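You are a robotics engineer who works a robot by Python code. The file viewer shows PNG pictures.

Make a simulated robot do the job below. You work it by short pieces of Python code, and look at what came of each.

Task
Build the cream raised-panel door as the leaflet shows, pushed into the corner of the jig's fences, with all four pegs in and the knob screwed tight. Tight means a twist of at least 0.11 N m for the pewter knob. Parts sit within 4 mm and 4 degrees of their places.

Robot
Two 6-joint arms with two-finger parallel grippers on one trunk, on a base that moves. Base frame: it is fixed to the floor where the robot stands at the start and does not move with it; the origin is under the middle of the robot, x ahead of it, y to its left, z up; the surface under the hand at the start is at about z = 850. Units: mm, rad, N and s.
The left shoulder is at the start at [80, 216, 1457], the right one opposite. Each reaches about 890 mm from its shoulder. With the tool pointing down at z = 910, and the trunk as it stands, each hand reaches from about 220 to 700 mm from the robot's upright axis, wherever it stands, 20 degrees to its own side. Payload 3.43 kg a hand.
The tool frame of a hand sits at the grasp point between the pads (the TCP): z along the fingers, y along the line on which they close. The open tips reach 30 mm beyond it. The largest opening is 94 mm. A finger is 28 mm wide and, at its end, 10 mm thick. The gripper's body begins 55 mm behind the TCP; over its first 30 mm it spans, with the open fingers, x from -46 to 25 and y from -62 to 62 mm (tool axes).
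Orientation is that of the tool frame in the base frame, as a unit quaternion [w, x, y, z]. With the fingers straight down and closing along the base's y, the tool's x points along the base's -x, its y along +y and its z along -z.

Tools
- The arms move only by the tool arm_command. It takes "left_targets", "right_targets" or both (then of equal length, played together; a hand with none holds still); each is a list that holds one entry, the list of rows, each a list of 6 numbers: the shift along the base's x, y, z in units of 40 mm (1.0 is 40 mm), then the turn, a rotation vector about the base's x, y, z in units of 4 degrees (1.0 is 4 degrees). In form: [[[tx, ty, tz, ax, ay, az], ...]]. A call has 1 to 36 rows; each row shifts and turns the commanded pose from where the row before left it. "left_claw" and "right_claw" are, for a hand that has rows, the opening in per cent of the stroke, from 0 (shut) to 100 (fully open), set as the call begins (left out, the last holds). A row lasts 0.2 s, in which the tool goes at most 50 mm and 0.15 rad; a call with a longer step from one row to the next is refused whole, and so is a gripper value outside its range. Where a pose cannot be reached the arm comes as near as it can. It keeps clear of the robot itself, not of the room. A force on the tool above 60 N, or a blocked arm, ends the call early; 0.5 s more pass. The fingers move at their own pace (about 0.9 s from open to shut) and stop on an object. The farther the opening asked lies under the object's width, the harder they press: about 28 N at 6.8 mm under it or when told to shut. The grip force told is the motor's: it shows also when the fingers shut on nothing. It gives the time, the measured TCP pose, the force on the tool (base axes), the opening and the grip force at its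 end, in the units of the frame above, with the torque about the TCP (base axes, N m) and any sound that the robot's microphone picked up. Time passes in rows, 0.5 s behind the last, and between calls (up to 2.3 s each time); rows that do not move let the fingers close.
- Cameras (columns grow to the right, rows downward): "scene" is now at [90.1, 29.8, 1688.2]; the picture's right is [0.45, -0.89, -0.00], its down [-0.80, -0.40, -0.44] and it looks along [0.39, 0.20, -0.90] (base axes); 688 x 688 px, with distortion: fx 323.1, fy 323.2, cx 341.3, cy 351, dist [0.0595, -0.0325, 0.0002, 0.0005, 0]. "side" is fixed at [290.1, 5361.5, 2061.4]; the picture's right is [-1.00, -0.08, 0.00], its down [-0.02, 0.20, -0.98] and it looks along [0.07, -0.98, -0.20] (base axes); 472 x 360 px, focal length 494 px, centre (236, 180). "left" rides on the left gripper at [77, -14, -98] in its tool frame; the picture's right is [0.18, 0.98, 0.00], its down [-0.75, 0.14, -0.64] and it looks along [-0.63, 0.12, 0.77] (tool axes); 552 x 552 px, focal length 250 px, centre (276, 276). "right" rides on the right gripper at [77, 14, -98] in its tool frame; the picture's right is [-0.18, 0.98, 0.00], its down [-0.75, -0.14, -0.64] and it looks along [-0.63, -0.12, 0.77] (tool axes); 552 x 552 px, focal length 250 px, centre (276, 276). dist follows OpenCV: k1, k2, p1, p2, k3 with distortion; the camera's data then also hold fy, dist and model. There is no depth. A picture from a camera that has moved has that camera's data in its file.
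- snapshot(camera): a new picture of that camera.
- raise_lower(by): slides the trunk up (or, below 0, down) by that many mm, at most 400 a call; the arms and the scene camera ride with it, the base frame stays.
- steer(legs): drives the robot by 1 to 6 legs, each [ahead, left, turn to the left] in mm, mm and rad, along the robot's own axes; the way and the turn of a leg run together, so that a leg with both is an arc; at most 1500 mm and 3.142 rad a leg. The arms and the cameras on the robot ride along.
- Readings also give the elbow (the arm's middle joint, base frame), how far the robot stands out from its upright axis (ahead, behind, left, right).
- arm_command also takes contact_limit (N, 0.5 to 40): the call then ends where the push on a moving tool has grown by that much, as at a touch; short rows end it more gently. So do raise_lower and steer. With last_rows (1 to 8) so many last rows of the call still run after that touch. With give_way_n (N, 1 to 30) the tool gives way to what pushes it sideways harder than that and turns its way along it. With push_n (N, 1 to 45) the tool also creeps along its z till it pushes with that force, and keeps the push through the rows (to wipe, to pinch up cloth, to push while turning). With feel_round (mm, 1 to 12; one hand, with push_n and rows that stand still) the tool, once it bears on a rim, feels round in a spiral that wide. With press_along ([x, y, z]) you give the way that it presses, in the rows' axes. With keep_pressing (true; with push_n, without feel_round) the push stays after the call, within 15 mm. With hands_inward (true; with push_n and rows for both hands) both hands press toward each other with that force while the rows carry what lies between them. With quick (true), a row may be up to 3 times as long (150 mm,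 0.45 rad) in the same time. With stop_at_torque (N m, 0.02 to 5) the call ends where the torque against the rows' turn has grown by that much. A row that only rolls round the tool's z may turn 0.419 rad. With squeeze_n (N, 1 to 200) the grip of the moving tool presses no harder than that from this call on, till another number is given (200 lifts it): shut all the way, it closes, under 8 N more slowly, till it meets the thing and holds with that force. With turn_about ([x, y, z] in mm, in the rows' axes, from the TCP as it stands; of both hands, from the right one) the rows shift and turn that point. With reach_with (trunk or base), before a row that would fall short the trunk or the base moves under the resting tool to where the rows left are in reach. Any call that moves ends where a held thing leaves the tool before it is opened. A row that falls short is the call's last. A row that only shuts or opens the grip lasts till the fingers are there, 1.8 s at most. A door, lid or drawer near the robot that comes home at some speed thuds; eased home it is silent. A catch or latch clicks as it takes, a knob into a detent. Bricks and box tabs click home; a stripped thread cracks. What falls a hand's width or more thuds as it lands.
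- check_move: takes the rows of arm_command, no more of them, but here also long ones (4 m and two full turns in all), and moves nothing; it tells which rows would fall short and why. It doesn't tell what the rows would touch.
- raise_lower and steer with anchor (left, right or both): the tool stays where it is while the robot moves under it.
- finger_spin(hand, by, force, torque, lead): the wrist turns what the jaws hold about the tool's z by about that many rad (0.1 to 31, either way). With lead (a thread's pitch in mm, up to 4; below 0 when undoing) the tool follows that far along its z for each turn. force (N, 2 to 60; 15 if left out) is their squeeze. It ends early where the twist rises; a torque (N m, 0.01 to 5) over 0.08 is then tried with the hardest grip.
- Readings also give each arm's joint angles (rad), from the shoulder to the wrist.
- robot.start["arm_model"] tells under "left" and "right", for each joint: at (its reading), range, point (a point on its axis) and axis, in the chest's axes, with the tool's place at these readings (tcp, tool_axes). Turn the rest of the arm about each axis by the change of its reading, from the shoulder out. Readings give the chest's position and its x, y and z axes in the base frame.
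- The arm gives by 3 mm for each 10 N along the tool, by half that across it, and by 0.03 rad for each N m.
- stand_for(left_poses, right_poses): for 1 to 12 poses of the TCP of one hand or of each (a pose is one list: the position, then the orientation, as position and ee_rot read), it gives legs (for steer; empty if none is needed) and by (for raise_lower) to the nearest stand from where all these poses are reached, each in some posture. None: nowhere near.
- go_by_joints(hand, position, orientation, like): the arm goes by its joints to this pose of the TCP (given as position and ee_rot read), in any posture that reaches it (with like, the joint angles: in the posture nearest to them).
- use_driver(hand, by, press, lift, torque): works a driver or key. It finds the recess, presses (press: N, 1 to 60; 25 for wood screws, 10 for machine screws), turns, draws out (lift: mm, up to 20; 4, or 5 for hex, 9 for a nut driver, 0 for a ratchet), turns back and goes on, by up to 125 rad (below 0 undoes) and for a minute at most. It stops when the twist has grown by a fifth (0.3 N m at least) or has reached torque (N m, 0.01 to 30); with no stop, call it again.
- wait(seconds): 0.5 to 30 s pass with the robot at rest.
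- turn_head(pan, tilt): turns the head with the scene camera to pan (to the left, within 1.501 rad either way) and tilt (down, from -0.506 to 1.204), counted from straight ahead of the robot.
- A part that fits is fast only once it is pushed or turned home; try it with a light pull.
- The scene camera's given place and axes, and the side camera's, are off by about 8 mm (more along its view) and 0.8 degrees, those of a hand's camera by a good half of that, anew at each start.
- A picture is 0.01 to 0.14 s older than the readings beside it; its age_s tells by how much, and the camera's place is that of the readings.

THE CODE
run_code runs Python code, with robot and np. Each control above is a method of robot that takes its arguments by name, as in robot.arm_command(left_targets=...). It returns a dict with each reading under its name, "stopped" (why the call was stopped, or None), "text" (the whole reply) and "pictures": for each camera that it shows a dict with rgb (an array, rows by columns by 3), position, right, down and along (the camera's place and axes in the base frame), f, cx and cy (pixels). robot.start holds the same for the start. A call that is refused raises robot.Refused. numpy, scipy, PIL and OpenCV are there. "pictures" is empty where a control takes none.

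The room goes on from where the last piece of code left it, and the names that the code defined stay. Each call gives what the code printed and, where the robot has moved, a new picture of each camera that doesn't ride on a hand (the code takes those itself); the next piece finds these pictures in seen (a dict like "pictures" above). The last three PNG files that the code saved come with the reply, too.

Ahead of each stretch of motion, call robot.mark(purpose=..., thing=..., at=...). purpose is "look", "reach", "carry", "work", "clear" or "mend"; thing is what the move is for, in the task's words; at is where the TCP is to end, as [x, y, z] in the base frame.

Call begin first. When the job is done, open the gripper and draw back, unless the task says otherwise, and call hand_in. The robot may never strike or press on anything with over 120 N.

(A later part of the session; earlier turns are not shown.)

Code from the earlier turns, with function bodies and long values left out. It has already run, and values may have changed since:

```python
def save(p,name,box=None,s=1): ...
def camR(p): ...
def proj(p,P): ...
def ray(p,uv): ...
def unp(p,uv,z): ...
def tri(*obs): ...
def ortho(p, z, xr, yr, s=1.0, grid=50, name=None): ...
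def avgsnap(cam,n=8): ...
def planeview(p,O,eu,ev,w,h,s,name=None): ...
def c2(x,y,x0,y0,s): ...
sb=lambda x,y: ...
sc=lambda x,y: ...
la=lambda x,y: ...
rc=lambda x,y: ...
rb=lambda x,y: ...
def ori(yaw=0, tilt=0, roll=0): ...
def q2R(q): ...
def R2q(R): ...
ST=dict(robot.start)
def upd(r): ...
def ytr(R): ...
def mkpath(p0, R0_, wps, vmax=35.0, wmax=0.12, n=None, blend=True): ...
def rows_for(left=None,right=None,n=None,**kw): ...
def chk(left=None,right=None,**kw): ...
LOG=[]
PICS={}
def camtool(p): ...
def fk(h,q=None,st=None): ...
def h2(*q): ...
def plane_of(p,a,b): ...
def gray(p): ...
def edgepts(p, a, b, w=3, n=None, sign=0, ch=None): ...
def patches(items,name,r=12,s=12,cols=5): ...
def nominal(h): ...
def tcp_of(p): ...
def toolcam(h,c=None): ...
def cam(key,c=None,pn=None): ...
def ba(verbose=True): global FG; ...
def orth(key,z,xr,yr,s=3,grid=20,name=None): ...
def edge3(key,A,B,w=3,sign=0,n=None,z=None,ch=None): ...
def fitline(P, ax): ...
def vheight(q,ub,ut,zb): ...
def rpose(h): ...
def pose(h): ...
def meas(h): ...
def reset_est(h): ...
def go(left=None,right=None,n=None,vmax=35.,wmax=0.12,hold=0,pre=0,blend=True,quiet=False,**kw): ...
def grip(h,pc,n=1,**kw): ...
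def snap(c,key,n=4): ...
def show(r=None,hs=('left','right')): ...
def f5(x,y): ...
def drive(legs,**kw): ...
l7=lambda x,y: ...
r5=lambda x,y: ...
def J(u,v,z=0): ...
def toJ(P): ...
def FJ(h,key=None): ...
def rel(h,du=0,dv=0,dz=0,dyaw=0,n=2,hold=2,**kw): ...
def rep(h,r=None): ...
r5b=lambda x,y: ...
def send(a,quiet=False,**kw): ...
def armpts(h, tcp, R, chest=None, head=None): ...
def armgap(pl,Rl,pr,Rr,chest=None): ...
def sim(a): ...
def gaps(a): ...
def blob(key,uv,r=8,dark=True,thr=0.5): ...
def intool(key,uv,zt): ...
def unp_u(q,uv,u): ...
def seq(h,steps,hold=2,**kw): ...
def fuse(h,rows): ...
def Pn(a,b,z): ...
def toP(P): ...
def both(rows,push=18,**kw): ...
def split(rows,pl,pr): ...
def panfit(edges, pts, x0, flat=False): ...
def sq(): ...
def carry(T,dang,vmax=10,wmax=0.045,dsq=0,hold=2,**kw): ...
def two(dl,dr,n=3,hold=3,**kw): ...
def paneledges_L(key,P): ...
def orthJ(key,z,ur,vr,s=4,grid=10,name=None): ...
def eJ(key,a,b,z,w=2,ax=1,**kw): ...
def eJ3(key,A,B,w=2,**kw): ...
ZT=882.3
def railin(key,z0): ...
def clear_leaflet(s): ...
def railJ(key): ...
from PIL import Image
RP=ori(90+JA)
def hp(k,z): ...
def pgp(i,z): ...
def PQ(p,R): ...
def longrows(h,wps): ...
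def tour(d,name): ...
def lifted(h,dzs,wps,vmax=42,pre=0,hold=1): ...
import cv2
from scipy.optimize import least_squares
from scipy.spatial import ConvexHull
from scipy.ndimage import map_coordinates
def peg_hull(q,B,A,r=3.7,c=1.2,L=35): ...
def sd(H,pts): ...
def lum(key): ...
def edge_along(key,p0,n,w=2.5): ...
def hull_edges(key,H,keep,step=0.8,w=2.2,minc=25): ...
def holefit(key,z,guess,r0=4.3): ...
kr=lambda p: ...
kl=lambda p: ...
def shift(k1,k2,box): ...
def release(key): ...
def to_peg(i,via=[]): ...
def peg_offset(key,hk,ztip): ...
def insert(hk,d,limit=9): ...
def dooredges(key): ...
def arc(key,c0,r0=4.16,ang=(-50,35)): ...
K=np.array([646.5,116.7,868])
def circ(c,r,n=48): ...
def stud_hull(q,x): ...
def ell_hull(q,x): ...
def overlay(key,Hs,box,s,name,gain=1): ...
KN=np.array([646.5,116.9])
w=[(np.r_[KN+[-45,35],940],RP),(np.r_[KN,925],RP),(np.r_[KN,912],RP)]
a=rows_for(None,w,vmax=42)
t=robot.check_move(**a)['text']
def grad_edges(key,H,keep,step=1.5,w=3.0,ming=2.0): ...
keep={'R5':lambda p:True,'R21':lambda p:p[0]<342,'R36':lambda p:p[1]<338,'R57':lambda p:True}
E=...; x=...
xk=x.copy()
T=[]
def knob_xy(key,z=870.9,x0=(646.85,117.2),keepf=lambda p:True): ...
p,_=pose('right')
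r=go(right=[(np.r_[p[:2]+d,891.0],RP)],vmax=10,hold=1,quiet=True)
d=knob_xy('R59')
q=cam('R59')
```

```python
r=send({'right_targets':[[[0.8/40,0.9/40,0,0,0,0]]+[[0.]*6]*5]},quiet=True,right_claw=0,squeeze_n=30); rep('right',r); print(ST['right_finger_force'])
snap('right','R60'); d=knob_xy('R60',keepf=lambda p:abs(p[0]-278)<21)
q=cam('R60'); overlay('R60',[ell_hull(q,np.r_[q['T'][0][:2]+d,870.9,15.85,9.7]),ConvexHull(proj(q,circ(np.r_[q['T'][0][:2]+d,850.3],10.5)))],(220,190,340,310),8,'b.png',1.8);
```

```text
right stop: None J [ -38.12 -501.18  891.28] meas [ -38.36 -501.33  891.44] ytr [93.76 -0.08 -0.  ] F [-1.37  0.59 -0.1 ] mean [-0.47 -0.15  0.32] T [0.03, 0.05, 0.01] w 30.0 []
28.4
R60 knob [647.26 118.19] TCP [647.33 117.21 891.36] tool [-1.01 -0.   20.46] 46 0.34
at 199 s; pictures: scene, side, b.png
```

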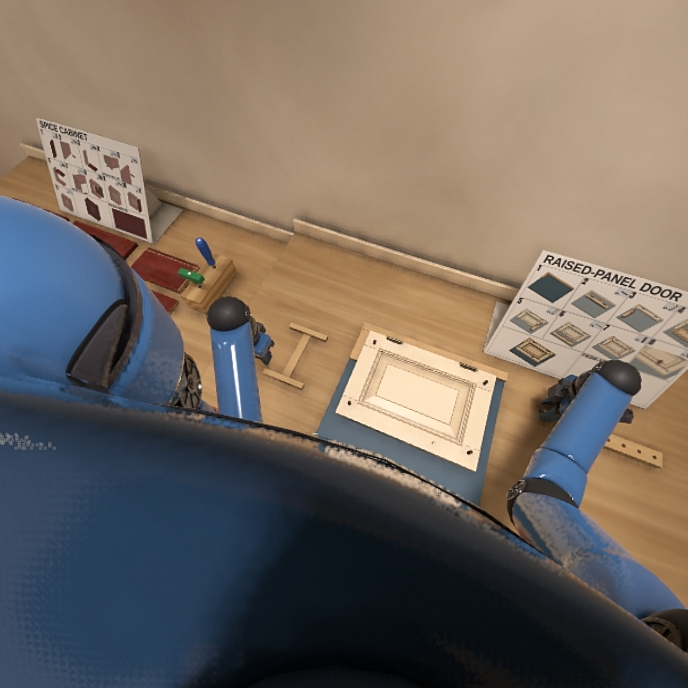

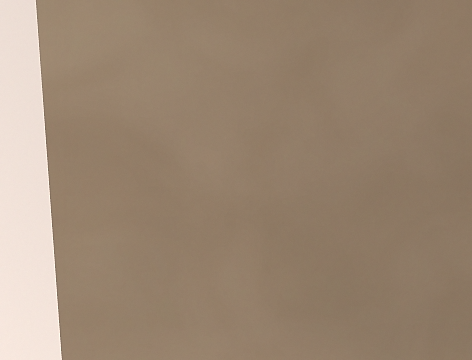

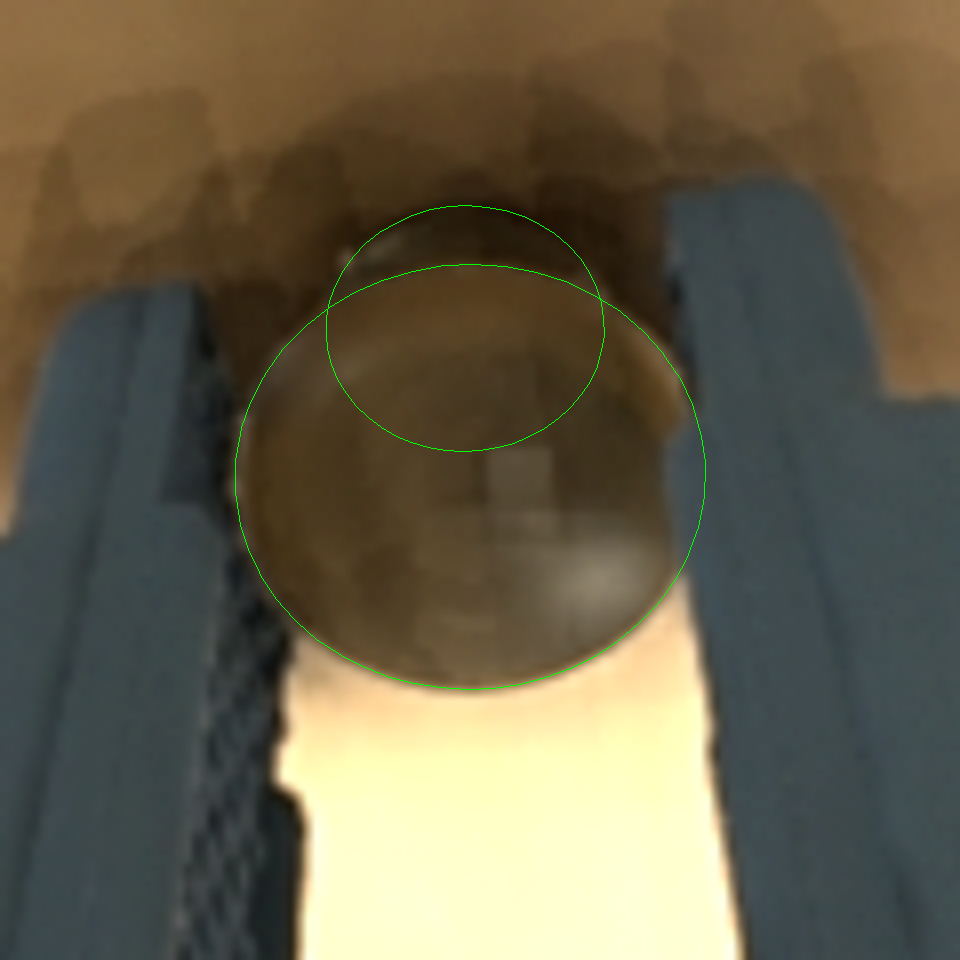

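```python
p,_=pose('right')
SU=(-238,-251.3)
w=[(p+[-4,4,40],RP),(p+[-40,45,66],RP),(J(*SU,958)+[30,-35,0],RP),(J(SU[0],SU[1],954),RP)]
a=rows_for(None,w,vmax=36); a['right_targets'][0]+=[[0.]*6]; t=robot.check_move(**a)['text']; print(len(a['right_targets'][0]),t)
print(np.array([toJ(x[0]) for x in sim(a)['right']]).round())
if t.startswith('every'):
    robot.mark(purpose='carry',thing='pewter knob',at=J(*SU,930).tolist())
    r=send(a,quiet=True); rep('right',r); snap('right','R61')
    q=cam('R61'); print(toJ(q['T'][0]),toJ(pose('right')[0]),ST["right joints allow a turn about the tool's z of"])
    t,R=q['T']; kc=t+R.apply([-1,0,20.45]); kb=t+R.apply([-1,0,41.05])
    overlay('R61',[ell_hull(q,np.r_[kc,15.85,9.7]),ConvexHull(proj(q,circ(kb,10.5))),stud_hull(q,[*SU,2.45,10])],(230,180,330,290),9,'b.png',1.3)
    save(PICS['R61'],'a.png',None,2)
```

```text
13 every row is in reach
[[ -38. -501.  891.]
 [ -39. -500.  903.]
 [ -45. -493.  927.]
 [ -61. -472.  946.]
 [ -82. -446.  955.]
 [-103. -419.  957.]
 [-126. -392.  958.]
 [-148. -365.  958.]
 [-170. -338.  958.]
 [-192. -311.  958.]
 [-214. -283.  957.]
 [-231. -261.  955.]
 [-238. -251.  954.]
 [-238. -251.  954.]]
right stop: None J [-238.68 -251.12  954.64] meas [-239.5  -250.91  955.4 ] ytr [93.46 -0.16 -0.04] F [-0.48  0.33 -0.5 ] mean  T [-0.03, 0.01, -0.02] w 30.0 []
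[-239.09 -251.02  955.02] [-238.68 -251.12  954.64] [4.189, -1.745]
at 202 s; pictures: scene, side, b.png, a.png
```

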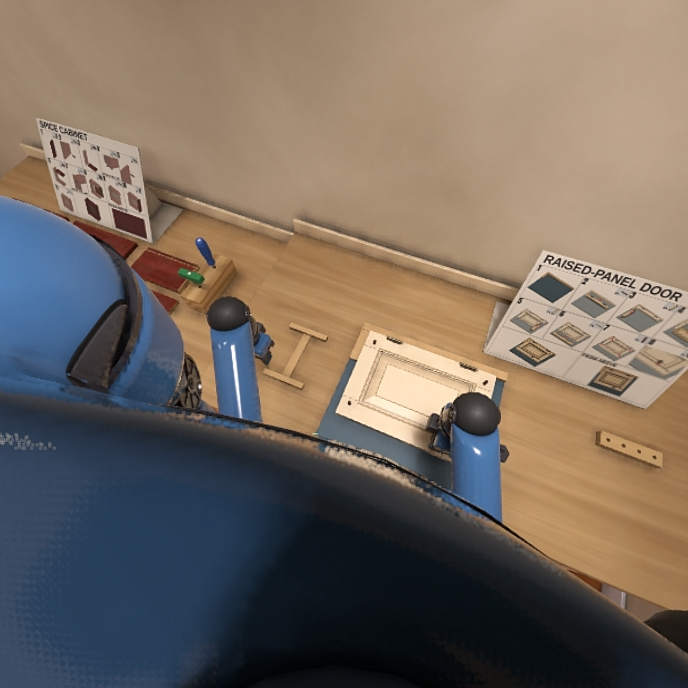

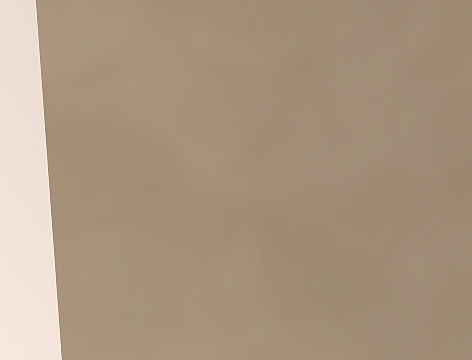

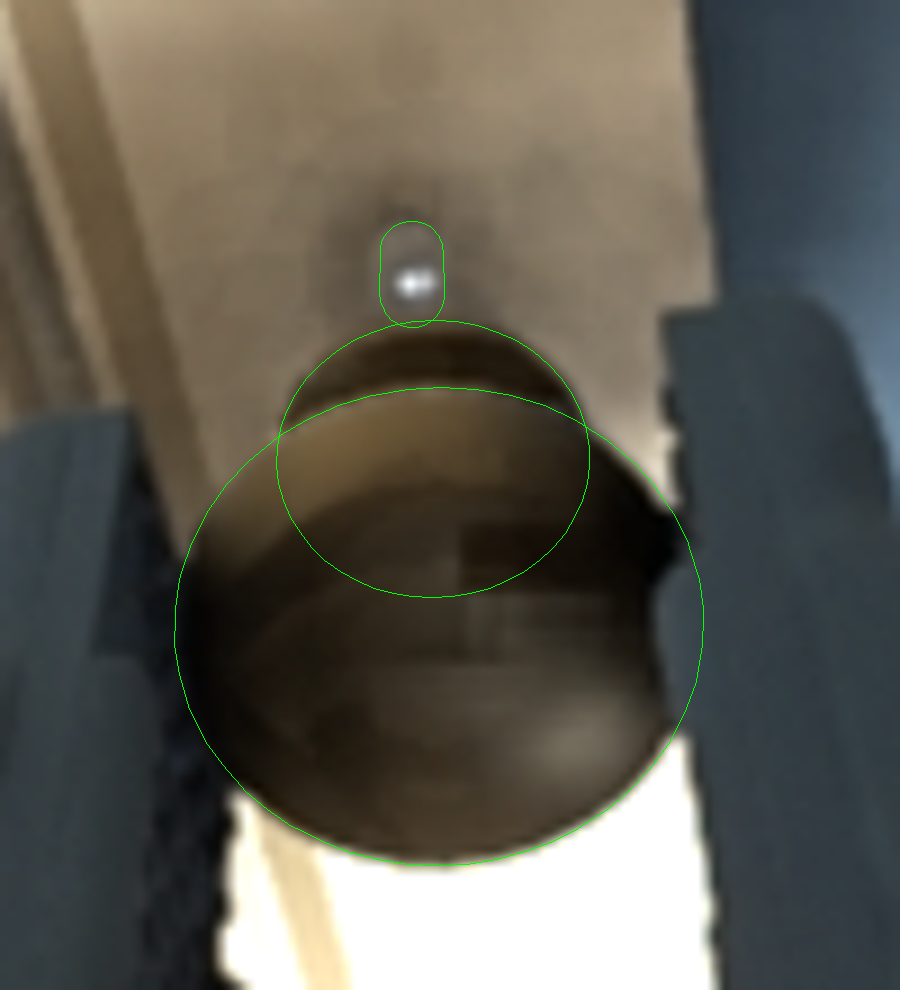

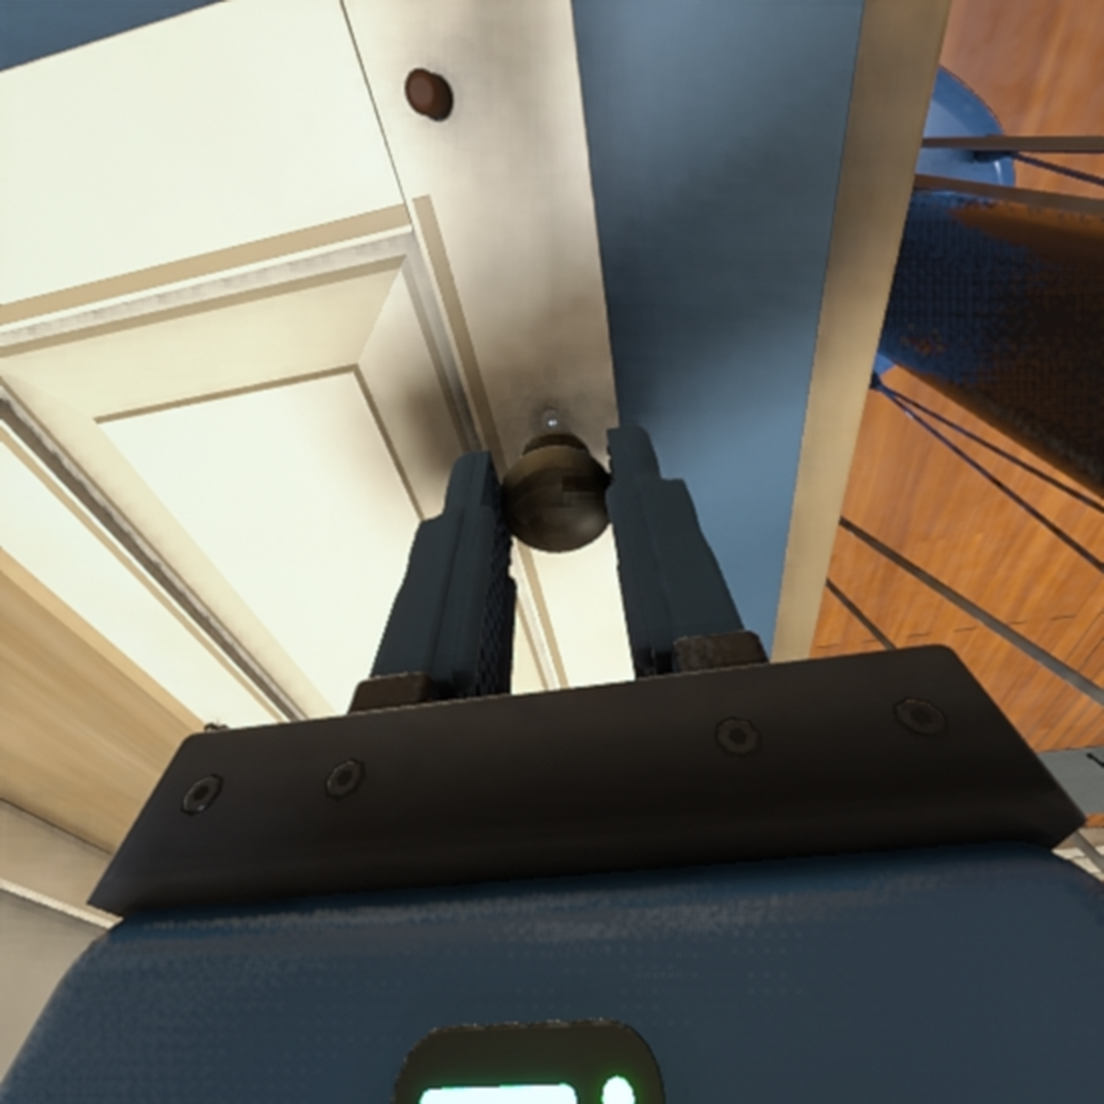

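```python
snap('right','R62',n=10)
I=np.asarray(PICS['R62']['rgb'],float); box=(262,194,290,222)
C=I[box[1]:box[3],box[0]:box[2]]; ch=(C[...,2]/C[...,0]); ch=np.clip((ch-ch.min())/(np.percentile(ch,97)-ch.min()),0,1)*255
L=C.mean(2); L=np.clip((L-50)/(110-50),0,1)*255
q=cam('R62'); H=stud_hull(q,[*SU,2.45,10]); out=[]
for im in (ch,L):
    im=np.ascontiguousarray(np.array(Image.fromarray(im.astype(np.uint8)).resize((28*20,28*20),Image.BICUBIC).convert('RGB')))
    cv2.polylines(im,[((H.points[H.vertices]-box[:2])*20).round().astype(np.int32)],True,(0,255,0),1); out.append(im)
Image.fromarray(np.hstack(out)).save('b.png')
def refs(k):
    o={}
    for n,(A,B,w) in {'near':((-260.5,-275,ZT),(-260.5,-330,ZT),2.5),'cham':((-217.5,-270,ZT),(-217.5,-312,ZT),2),'railcham':((-150,-318,ZT),(-205,-318,ZT),2.5),'chamend':((-212.5,-318.5,ZT),(-216.5,-318.5,ZT),2.5)}.items():
        try: e=eJ3(k,A,B,w=w); o[n]=(float(e['val']),float(e['deg']),float(e['rms']))
        except Exception as ex: o[n]=None
    return o
for k in('R56','R62'): print(k,toJ(cam(k)['T'][0]),refs(k))
x=np.array([-238,-252.3,2.45,10])
for it in range(4):
    e=hull_edges('R56',stud_hull(cam('R56'),x),lambda p:not(p[0]>312 and 305<p[1]<308.5),step=0.5,w=2.5,minc=40)
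    s=least_squares(lambda x:sd(stud_hull(cam('R56'),x),e),x,loss='soft_l1',f_scale=.3); x=s.x
print('stud in R56',x.round(2),np.std(s.fun).round(2))
```

```text
R56 [-224.85 -337.53  943.55] {'near': (-259.99, -1.95, 1.12), 'cham': (-218.26, -0.18, 0.03), 'railcham': (-318.83, 0.4, 1.08), 'chamend': (-319.95, 4.12, 0.05)}
R62 [-239.09 -251.02  955.02] {'near': (-260.78, 0.34, 0.06), 'cham': (-217.73, 0.09, 0.03), 'railcham': (-318.58, 0.58, 0.02), 'chamend': (-319.45, -0.01, 0.01)}
stud in R56 [-238.25 -252.53    2.22   10.59] 0.12
at 202 s; pictures: b.png
```

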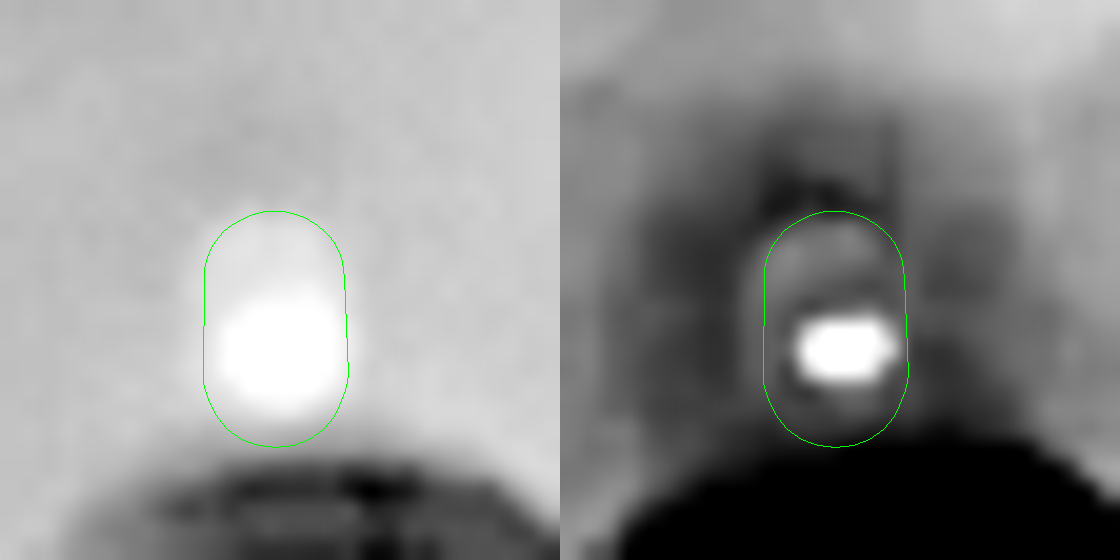

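```python
r=seq('right',[(1.4,-0.95,-15,3),(0,0,-6,2),(0,0,-12,5)],hold=2,contact_limit=4)
snap('right','R63'); q=cam('R63'); print(toJ(q['T'][0]),refs('R63'))
t,R=q['T']; kc=t+R.apply([-1,0,20.45]); kb=t+R.apply([-1,0,41.05]); print('knob base',toJ(kb))
overlay('R63',[ell_hull(q,np.r_[kc,15.85,9.7]),ConvexHull(proj(q,circ(kb,10.5)))],(230,180,330,290),9,'b.png',1.5)
print(r['text'])
```

```text
right stop: stopped in row 7 (right hand): the force on the tool changed by as much as was asked; the commanded pose now lies on the row's line, as far along as the tool got J [-236.7  -251.92  933.22] meas [-236.7  -251.92  933.22] ytr [93.39 -0.22 -0.1 ] F [-0.82 -0.35  0.9 ] mean  T [0.02, 0.0, 0.0] w 30.0 []
[-236.7  -251.92  933.22] {'near': (-261.04, 0.24, 0.02), 'cham': (-218.01, 0.08, 0.03), 'railcham': (-318.23, 0.57, 0.01), 'chamend': (-319.08, -1.08, 0.02)}
knob base [-236.63 -251.07  892.17]
t: 203.8
left_position: [423.5, 830.8, 963.4]
left_ee_rot: [0.045, -0.032, 0.998, 0.002]
left_force: [-1.6, 0.0, -0.1]
left_ft_torque: [-0.02, 0.0, 0.04]
left_grip_width: 27.7
left_finger_force: 0.1
left_joint angles: [0.62, -0.267, 0.0, 2.18, 0.049, -1.834, -0.539]
left_elbow: [150.9, 647.8, 1097.6]
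right_position: [433.8, 353.3, 933.6]
right_ee_rot: [-0.001, 0.728, -0.686, 0.002]
right_force: [-0.8, -0.4, 0.9]
right_ft_torque: [0.02, 0.0, 0.0]
right_grip_width: 30.0
right_finger_force: 27.8
right_joint angles: [-0.414, -0.267, 0.0, 2.084, -0.002, -1.815, -1.218]
right_elbow: [143.7, 223.2, 1100.0]
right joints allow a turn about the tool's z of: [4.189, -1.745]
trunk travel left (down, up): [-788.0, 52.0]
robot x, y, heading: [113.8, 467.2, -0.001]
stands out: [366.0, 387.0, 415.0, 351.0]
chest position: [118.4, 466.9, 1454.7]
chest axes: [[1.0, -0.0014, -0.0001], [0.0014, 1.0, -0.0001], [0.0001, 0.0001, 1.0]]
head pan, tilt: [0.463, 1.115]
stopped in row 7 (right hand): the force on the tool changed by as much as was asked; the commanded pose now lies on the row's line, as far along as the tool got
at 204 s; pictures: scene, side, b.png
```

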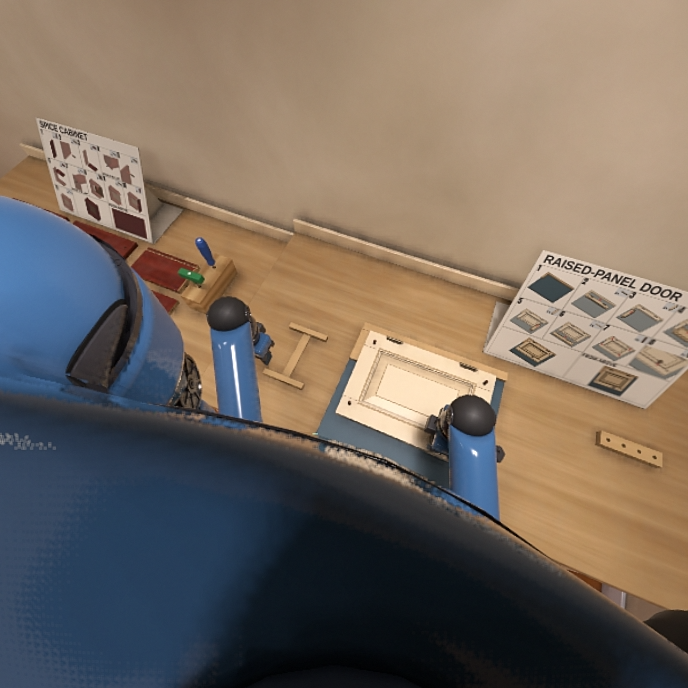

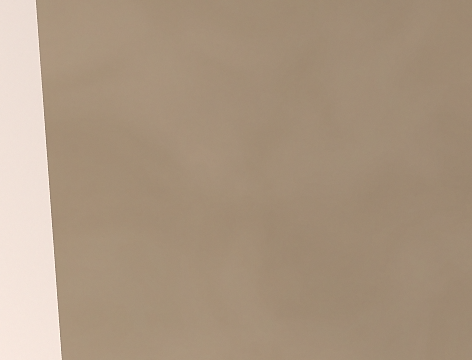

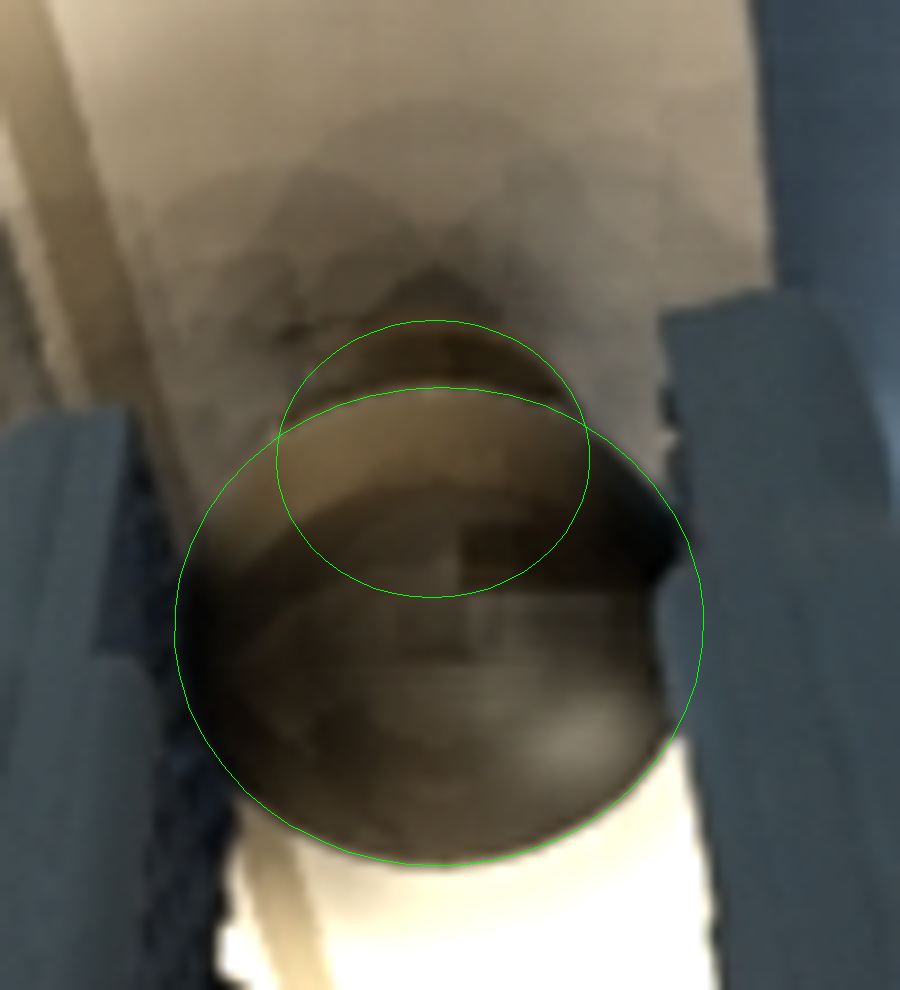

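```python
r=seq('right',[(-1.35,-0.35,0,1),(0,0,-0.5,1),(0,0,-9,5)],hold=2,contact_limit=4)
snap('right','R64'); q=cam('R64'); rf=refs('R64'); print(toJ(q['T'][0]),rf)
t,R=q['T']; kc=t+R.apply([-1,0,20.45]); kb=t+R.apply([-1,0,41.05]); print('knob base',toJ(kb),'stud',rf['cham'][0]-20,rf['chamend'][0]+67.6)
overlay('R64',[ell_hull(q,np.r_[kc,15.85,9.7]),ConvexHull(proj(q,circ(kb,10.5)))],(230,180,330,290),9,'b.png',1.5)
print(r['text'][-400:])
```

```text
right stop: stopped in row 8 (right hand): the force on the tool changed by as much as was asked; the commanded pose now lies on the row's line, as far along as the tool got J [-237.58 -252.72  926.18] meas [-237.58 -252.72  926.18] ytr [93.39 -0.04 -0.02] F [ 0.59 -0.24  1.5 ] mean  T [0.04, 0.04, -0.02] w 30.0 []
[-237.58 -252.72  926.18] {'near': (-260.28, 0.37, 0.04), 'cham': (-217.49, 0.13, 0.03), 'railcham': (-318.02, 0.38, 0.01), 'chamend': (-318.71, -0.43, 0.0)}
knob base [-237.56 -251.75  885.12] stud -237.49 -251.10999999999999
788.0, 52.0]
robot x, y, heading: [113.8, 467.2, -0.001]
stands out: [365.0, 387.0, 415.0, 351.0]
chest position: [118.3, 466.8, 1454.7]
chest axes: [[1.0, -0.0014, 0.0], [0.0014, 1.0, 0.0], [0.0, 0.0, 1.0]]
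head pan, tilt: [0.463, 1.115]
stopped in row 8 (right hand): the force on the tool changed by as much as was asked; the commanded pose now lies on the row's line, as far along as the tool got
at 206 s; pictures: scene, side, b.png
```

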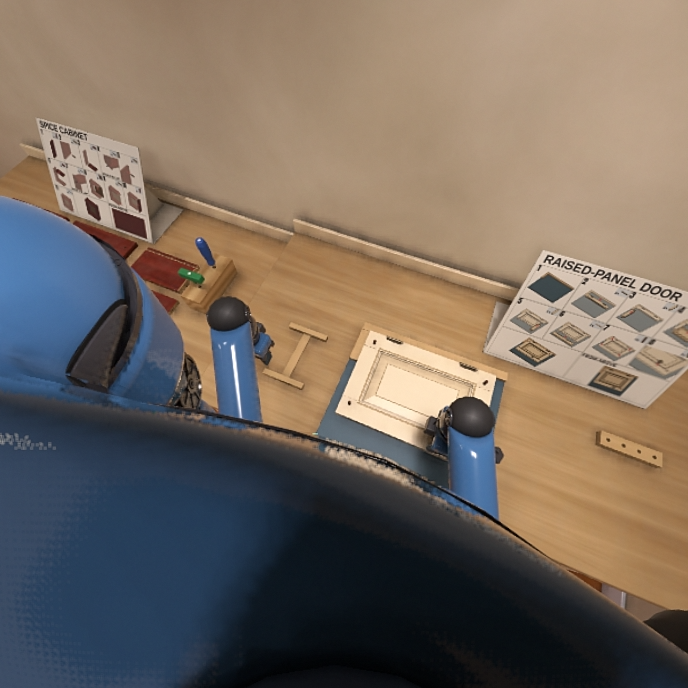

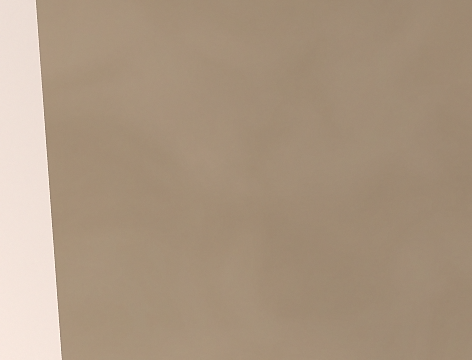

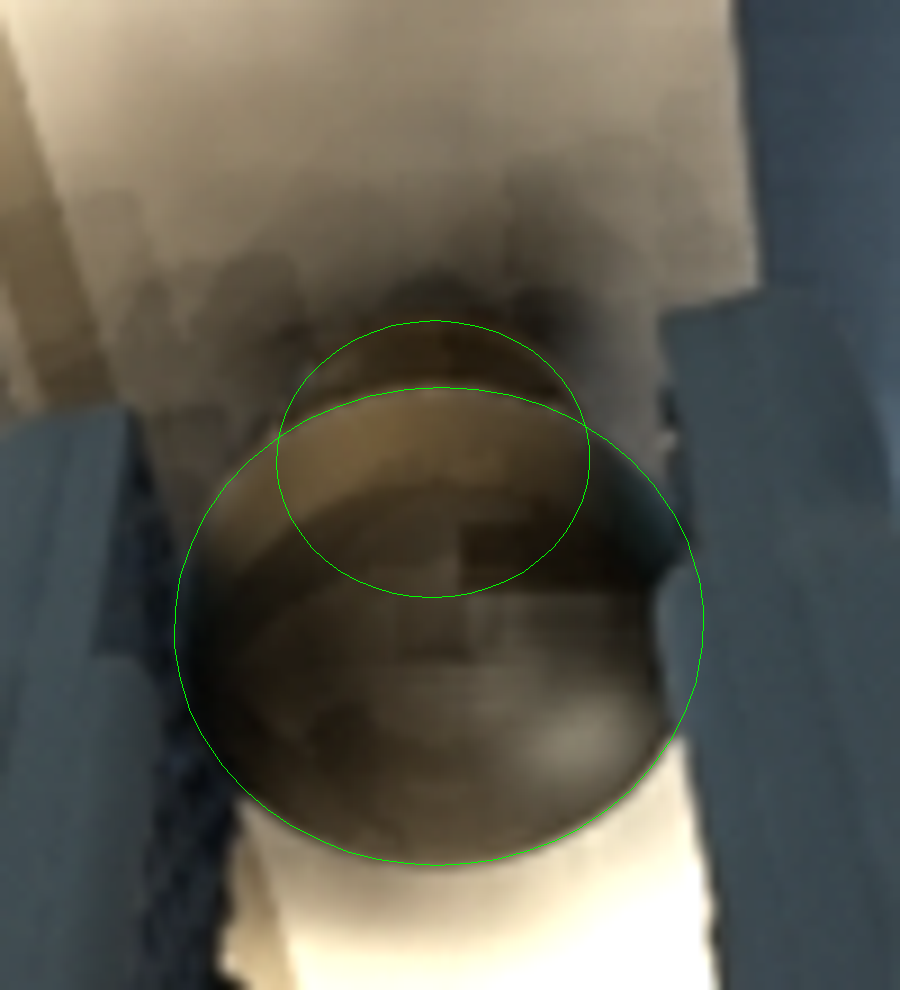

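```python
robot.mark(purpose='work',thing='pewter knob',at=J(-237.6,-251.7,923.4).tolist())
p,R=pose('right'); ax=R.apply([0,0,1]); off=R.apply([-1.0,0,0]); print(ax,off)
steps=np.array([0.18,0.3]+[0.37]*8+[0.3,0.18]); print(steps.sum())
rows=[np.r_[0,0,0,ax*np.degrees(s)/4].tolist() for s in steps]+[[0.]*6]*2
z0=meas('right')[0][2]
try:
    r=send({'right_targets':[rows]},quiet=True,push_n=3.5,stop_at_torque=0.1,turn_about=[float(off[0]),float(off[1]),0.])
    rep('right',r); print(r['text'][r['text'].find('right_position'):])
except robot.Refused as e: print('refused',e)
```

```text
[ 0. -0. -1.] [-0.06  1.   -0.  ]
3.9200000000000004
right stop: None J [-236.95 -250.41  925.09] meas [-236.95 -250.41  925.09] ytr [-131.41   -0.07    0.1 ] F [ 0.23 -1.12  3.4 ] mean [-0.2  -0.33  2.53] T [0.02, -0.02, 0.0] w 30.0 []
right_position: [433.9, 355.8, 925.9]
right_ee_rot: [0.0, 0.912, 0.411, 0.0]
right_force: [0.3, -1.1, 3.4]
right_mean force: [-0.18, -0.34, 2.53]
right_ft_torque: [0.02, -0.02, 0.0]
right_grip_width: 30.0
right_finger_force: 28.0
right_joint angles: [-0.419, -0.269, 0.0, 2.063, 0.0, -1.792, 2.712]
right_elbow: [143.3, 226.3, 1097.4]
right joints allow a turn about the tool's z of: [0.175, -5.585]
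trunk travel left (down, up): [-788.0, 52.0]
robot x, y, heading: [113.9, 467.3, -0.001]
stands out: [403.0, 387.0, 415.0, 351.0]
chest position: [118.3, 466.9, 1454.7]
chest axes: [[1.0, -0.0014, 0.0], [0.0014, 1.0, -0.0001], [0.0, 0.0001, 1.0]]
head pan, tilt: [0.463, 1.115]
at 209 s; pictures: scene, side
```

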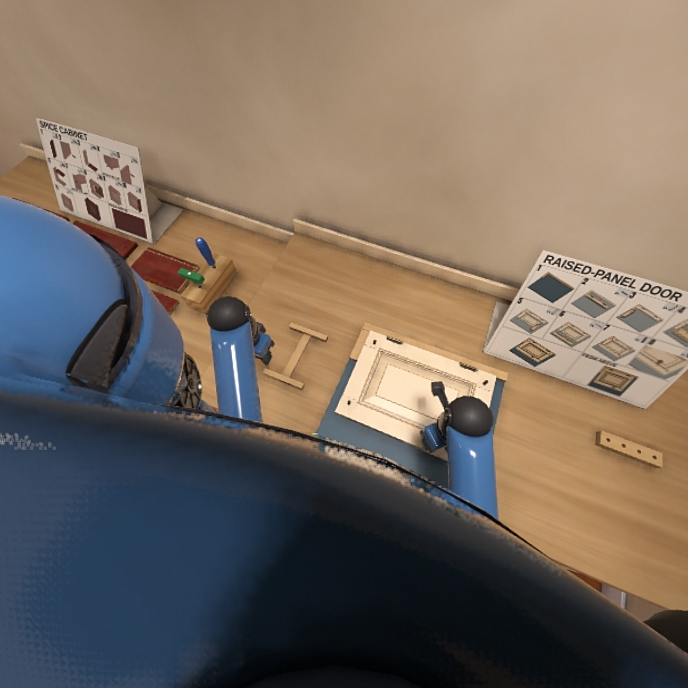

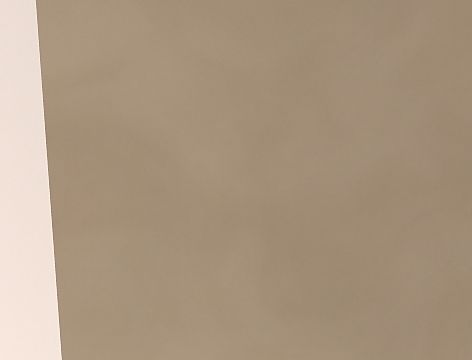

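```python
snap('right','R65'); save(PICS['R65'],'a.png',None,2)
p,R=pose('right'); ax=R.apply([0,0,1]); off=R.apply([-1.0,0,0]); print(off)
steps=np.array([0.2,0.35]+[0.41]*7+[0.3,0.2])
rows=[[0.]*6,np.r_[off[0]/40,off[1]/40,0.5/40,0,0,0].tolist()]+[np.r_[0,0,0,-ax*np.degrees(s)/4].tolist() for s in steps]
r=send({'right_targets':[rows]},quiet=True,right_claw=43,squeeze_n=200); rep('right',r)
snap('right','R66'); q=cam('R66'); rf=refs('R66'); print(toJ(q['T'][0]),rf)
d=knob_xy('R66',z=ZT+2+20.6,x0=J(-237.6,-251.3,0)[:2],keepf=lambda p:abs(p[0]-278)<25)
overlay('R66',[ell_hull(q,np.r_[q['T'][0][:2]+d,ZT+22.6,15.85,9.7]),ConvexHull(proj(q,circ(np.r_[q['T'][0][:2]+d,ZT+2],10.3)))],(230,180,330,290),9,'b.png',1.5);
```

```text
[-0.66 -0.75 -0.  ]
right stop: None J [-237.31 -250.99  925.49] meas [-237.06 -250.9   925.42] ytr [93.37  0.03 -0.22] F [1.01 0.14 0.8 ] mean  T [0.02, 0.0, -0.02] w 41.1 []
[-237.18 -250.95  925.46] {'near': (-260.84, 0.25, 0.04), 'cham': (-217.73, -0.04, 0.03), 'railcham': (-317.56, 0.3, 0.01), 'chamend': (-317.52, 0.06, 0.0)}
R66 knob [432.97 355.97] TCP [433.27 354.72 925.46] tool [-1.25  0.32 20.56] 31 0.42
at 213 s; pictures: scene, side, a.png, b.png
```

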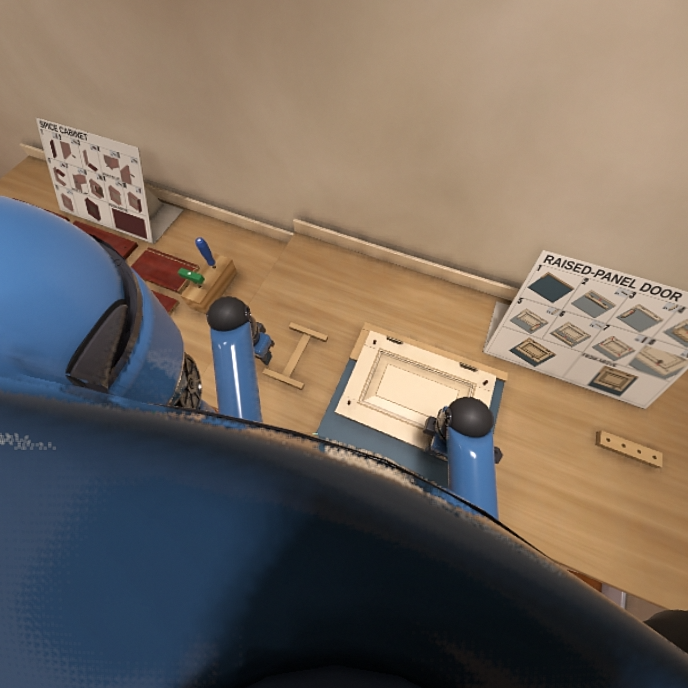

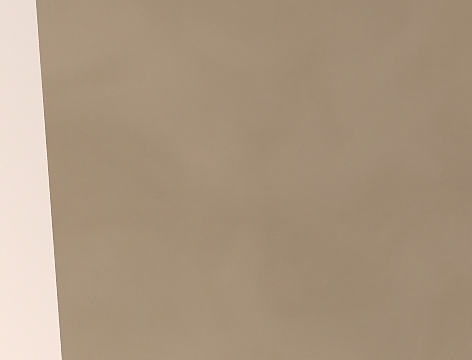

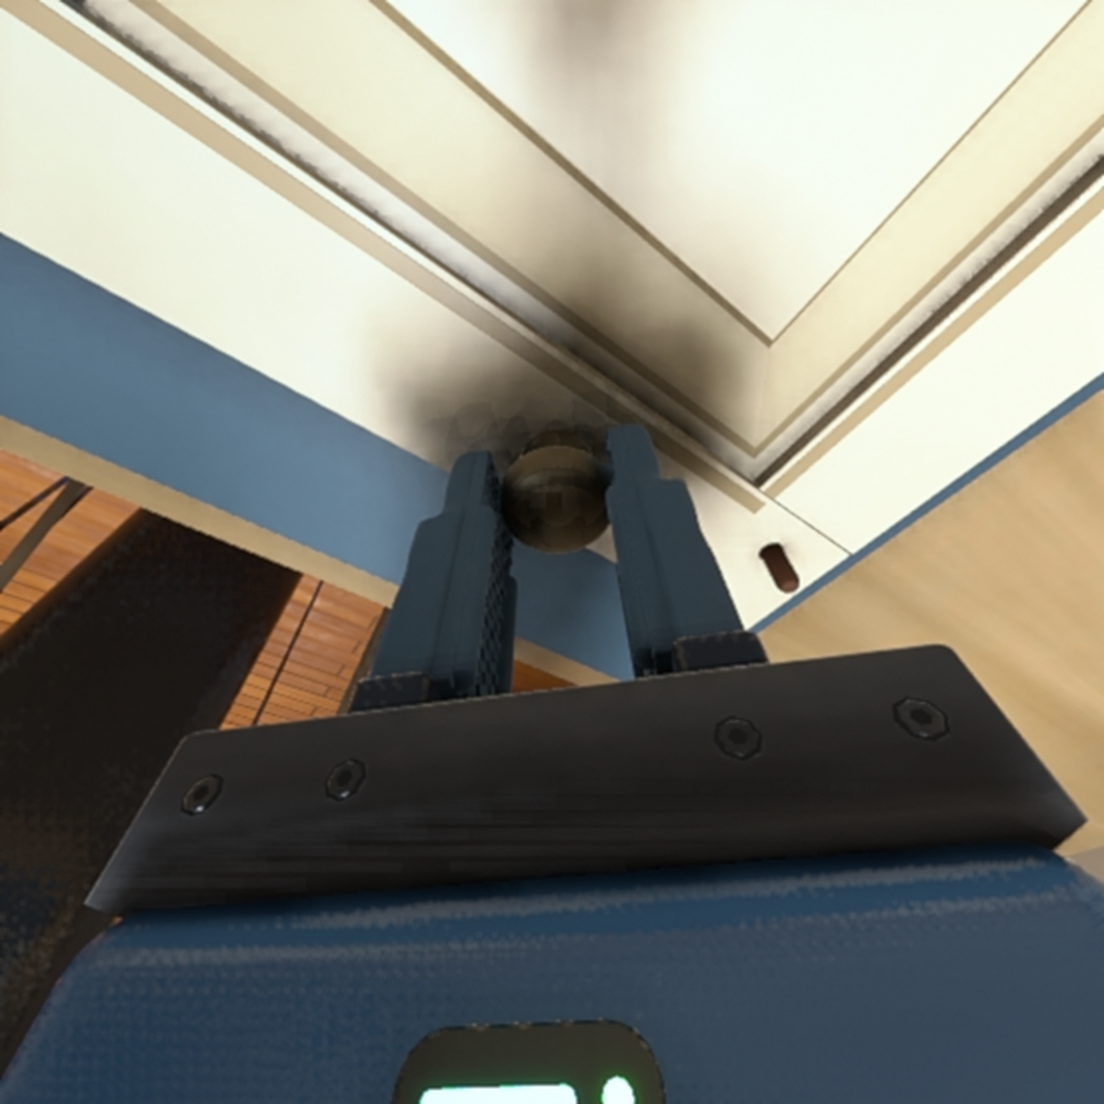

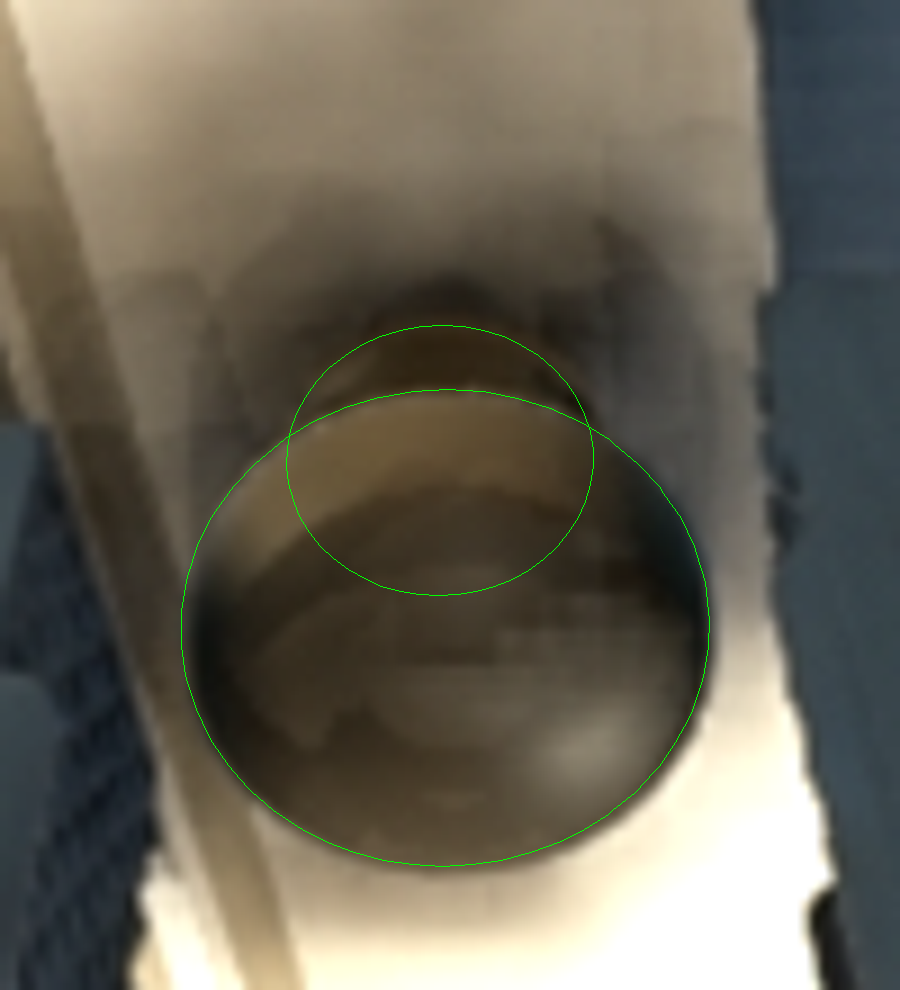

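```python
r=seq('right',[(0.0,1.3,0,1)],hold=0)
r=upd(robot.finger_spin(hand='right',by=22,force=15,torque=0.16,lead=1.0)); LOG.append(r['text']); reset_est('right')
print(r['text'][r['text'].find('right_position'):]); rep('right',r)
snap('right','R67'); save(PICS['R67'],'a.png',None,2)
```

```text
right stop: None J [-237.34 -250.42  925.79] meas [-237.38 -251.19  926.09] ytr [93.37 -0.   -0.36] F [1.02 0.34 0.2 ] mean  T [0.04, -0.01, -0.01] w 41.1 []
right_position: [433.5, 356.3, 923.5]
right_ee_rot: [-0.001, 0.892, 0.452, -0.007]
right_force: [-0.8, 0.4, -0.5]
right_mean force: [-0.39, -0.29, -0.03]
right_ft_torque: [0.01, -0.02, -0.04]
right_grip_width: 47.5
right_finger_force: 0.0
right_joint angles: [-0.419, -0.262, 0.0, 2.044, 0.0, -1.796, 2.623]
right_elbow: [145.9, 228.8, 1094.5]
trunk travel left (down, up): [-788.0, 52.0]
robot x, y, heading: [113.8, 467.2, -0.001]
stands out: [400.0, 387.0, 415.0, 351.0]
chest position: [118.4, 466.9, 1454.7]
chest axes: [[1.0, -0.0014, -0.0001], [0.0014, 1.0, 0.0], [0.0001, 0.0, 1.0]]
head pan, tilt: [0.463, 1.115]
fingers rolled: 19.548
strokes: 7
right stop: None J [-237.1  -249.52  922.33] meas [-237.1  -249.52  922.33] ytr [-126.39    0.58   -0.34] F [-0.77  0.45 -0.5 ] mean [-0.41 -0.27 -0.03] T [0.01, -0.02, -0.04] w 47.5 []
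at 276 s; pictures: scene, side, a.png
```

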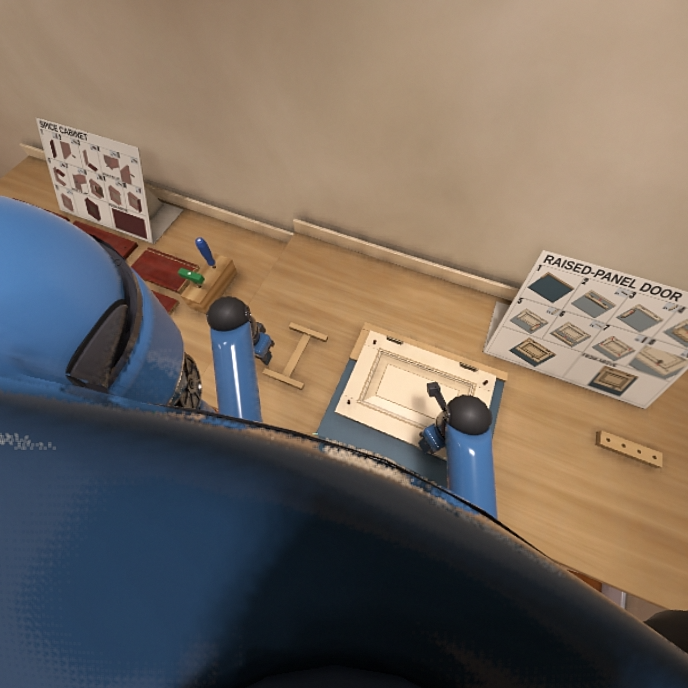

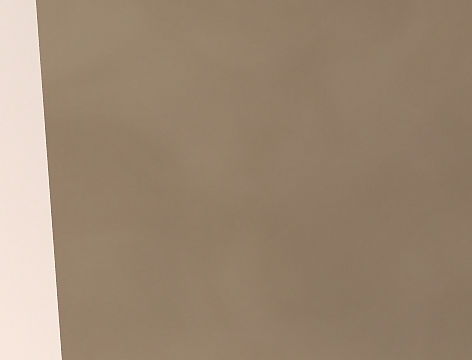

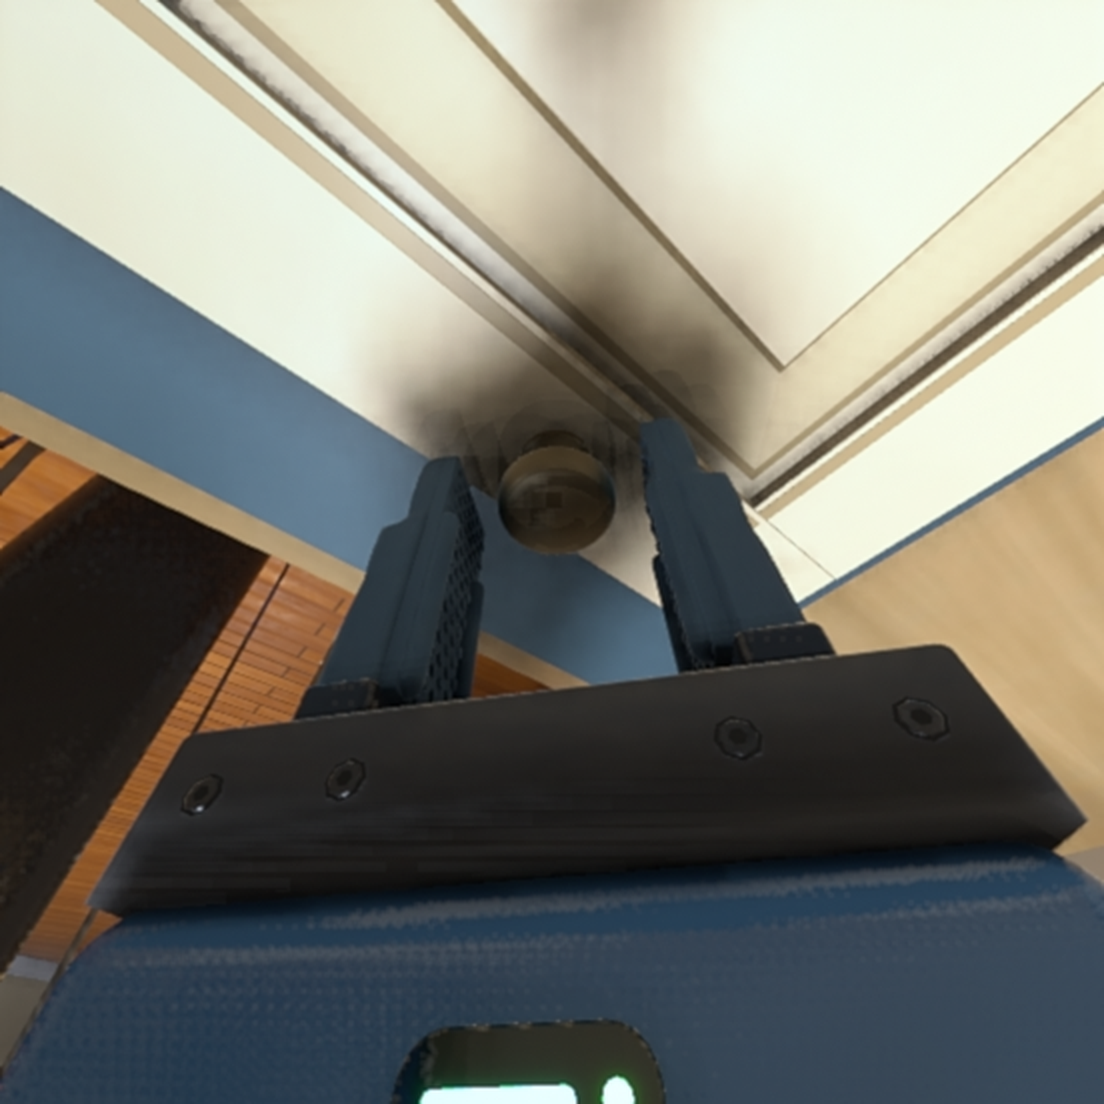

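```python
print(r['text'][:300]); print({k:v for k,v in r.items() if k not in('text','pictures') and not k.startswith(('left','right','chest'))})
def knob_tool(key,keepf=lambda p:True):
    q=cam(key); t,R=q['T']; y=t+R.apply([-1,0,20.5])
    for it in range(3):
        e=grad_edges(key,ell_hull(q,[*y,15.85,9.7]),keepf,step=1.5,w=2.0)
        s=least_squares(lambda y:sd(ell_hull(q,[*y,15.85,9.7]),e),y,loss='soft_l1',f_scale=.3); y=s.x
    print(key,'knob J',toJ(y),'tool',R.inv().apply(y-t),len(e),np.std(s.fun).round(2))
for k in('R59','R66','R67'): knob_tool(k)
save(np.clip(np.asarray(PICS['R67']['rgb'],float)*2.2,0,255).astype(np.uint8),'b.png',(230,180,330,290),9)
```

```text
t: 275.5
left_position: [423.5, 830.8, 963.5]
left_ee_rot: [0.045, -0.032, 0.998, 0.002]
left_force: [0.9, -0.2, -0.2]
left_mean force: [-0.14, 0.24, 0.07]
left_ft_torque: [0.05, 0.0, -0.02]
left_grip_width: 27.7
left_finger_force: 0.1
left_joint angles: [0.62, -0.267, 0.0, 2.18, 0.049, -1.834, -0.5
{'stopped': None, 't': 275.5, 'trunk travel left (down, up)': [-788.0, 52.0], 'robot x, y, heading': [113.8, 467.2, -0.001], 'stands out': [400.0, 387.0, 415.0, 351.0], 'head pan, tilt': [0.463, 1.115], 'fingers rolled': 19.548, 'strokes': 7}
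R59 knob J [ -37.8  -501.24  871.33] tool [-0.71 -0.87 19.9 ] 117 0.52
R66 knob J [-237.87 -250.6   906.91] tool [-0.33  0.77 18.55] 119 0.42
R67 knob J [-237.16 -249.41  904.15] tool [ 0.23 -0.01 18.18] 120 0.46
at 276 s; pictures: b.png
```

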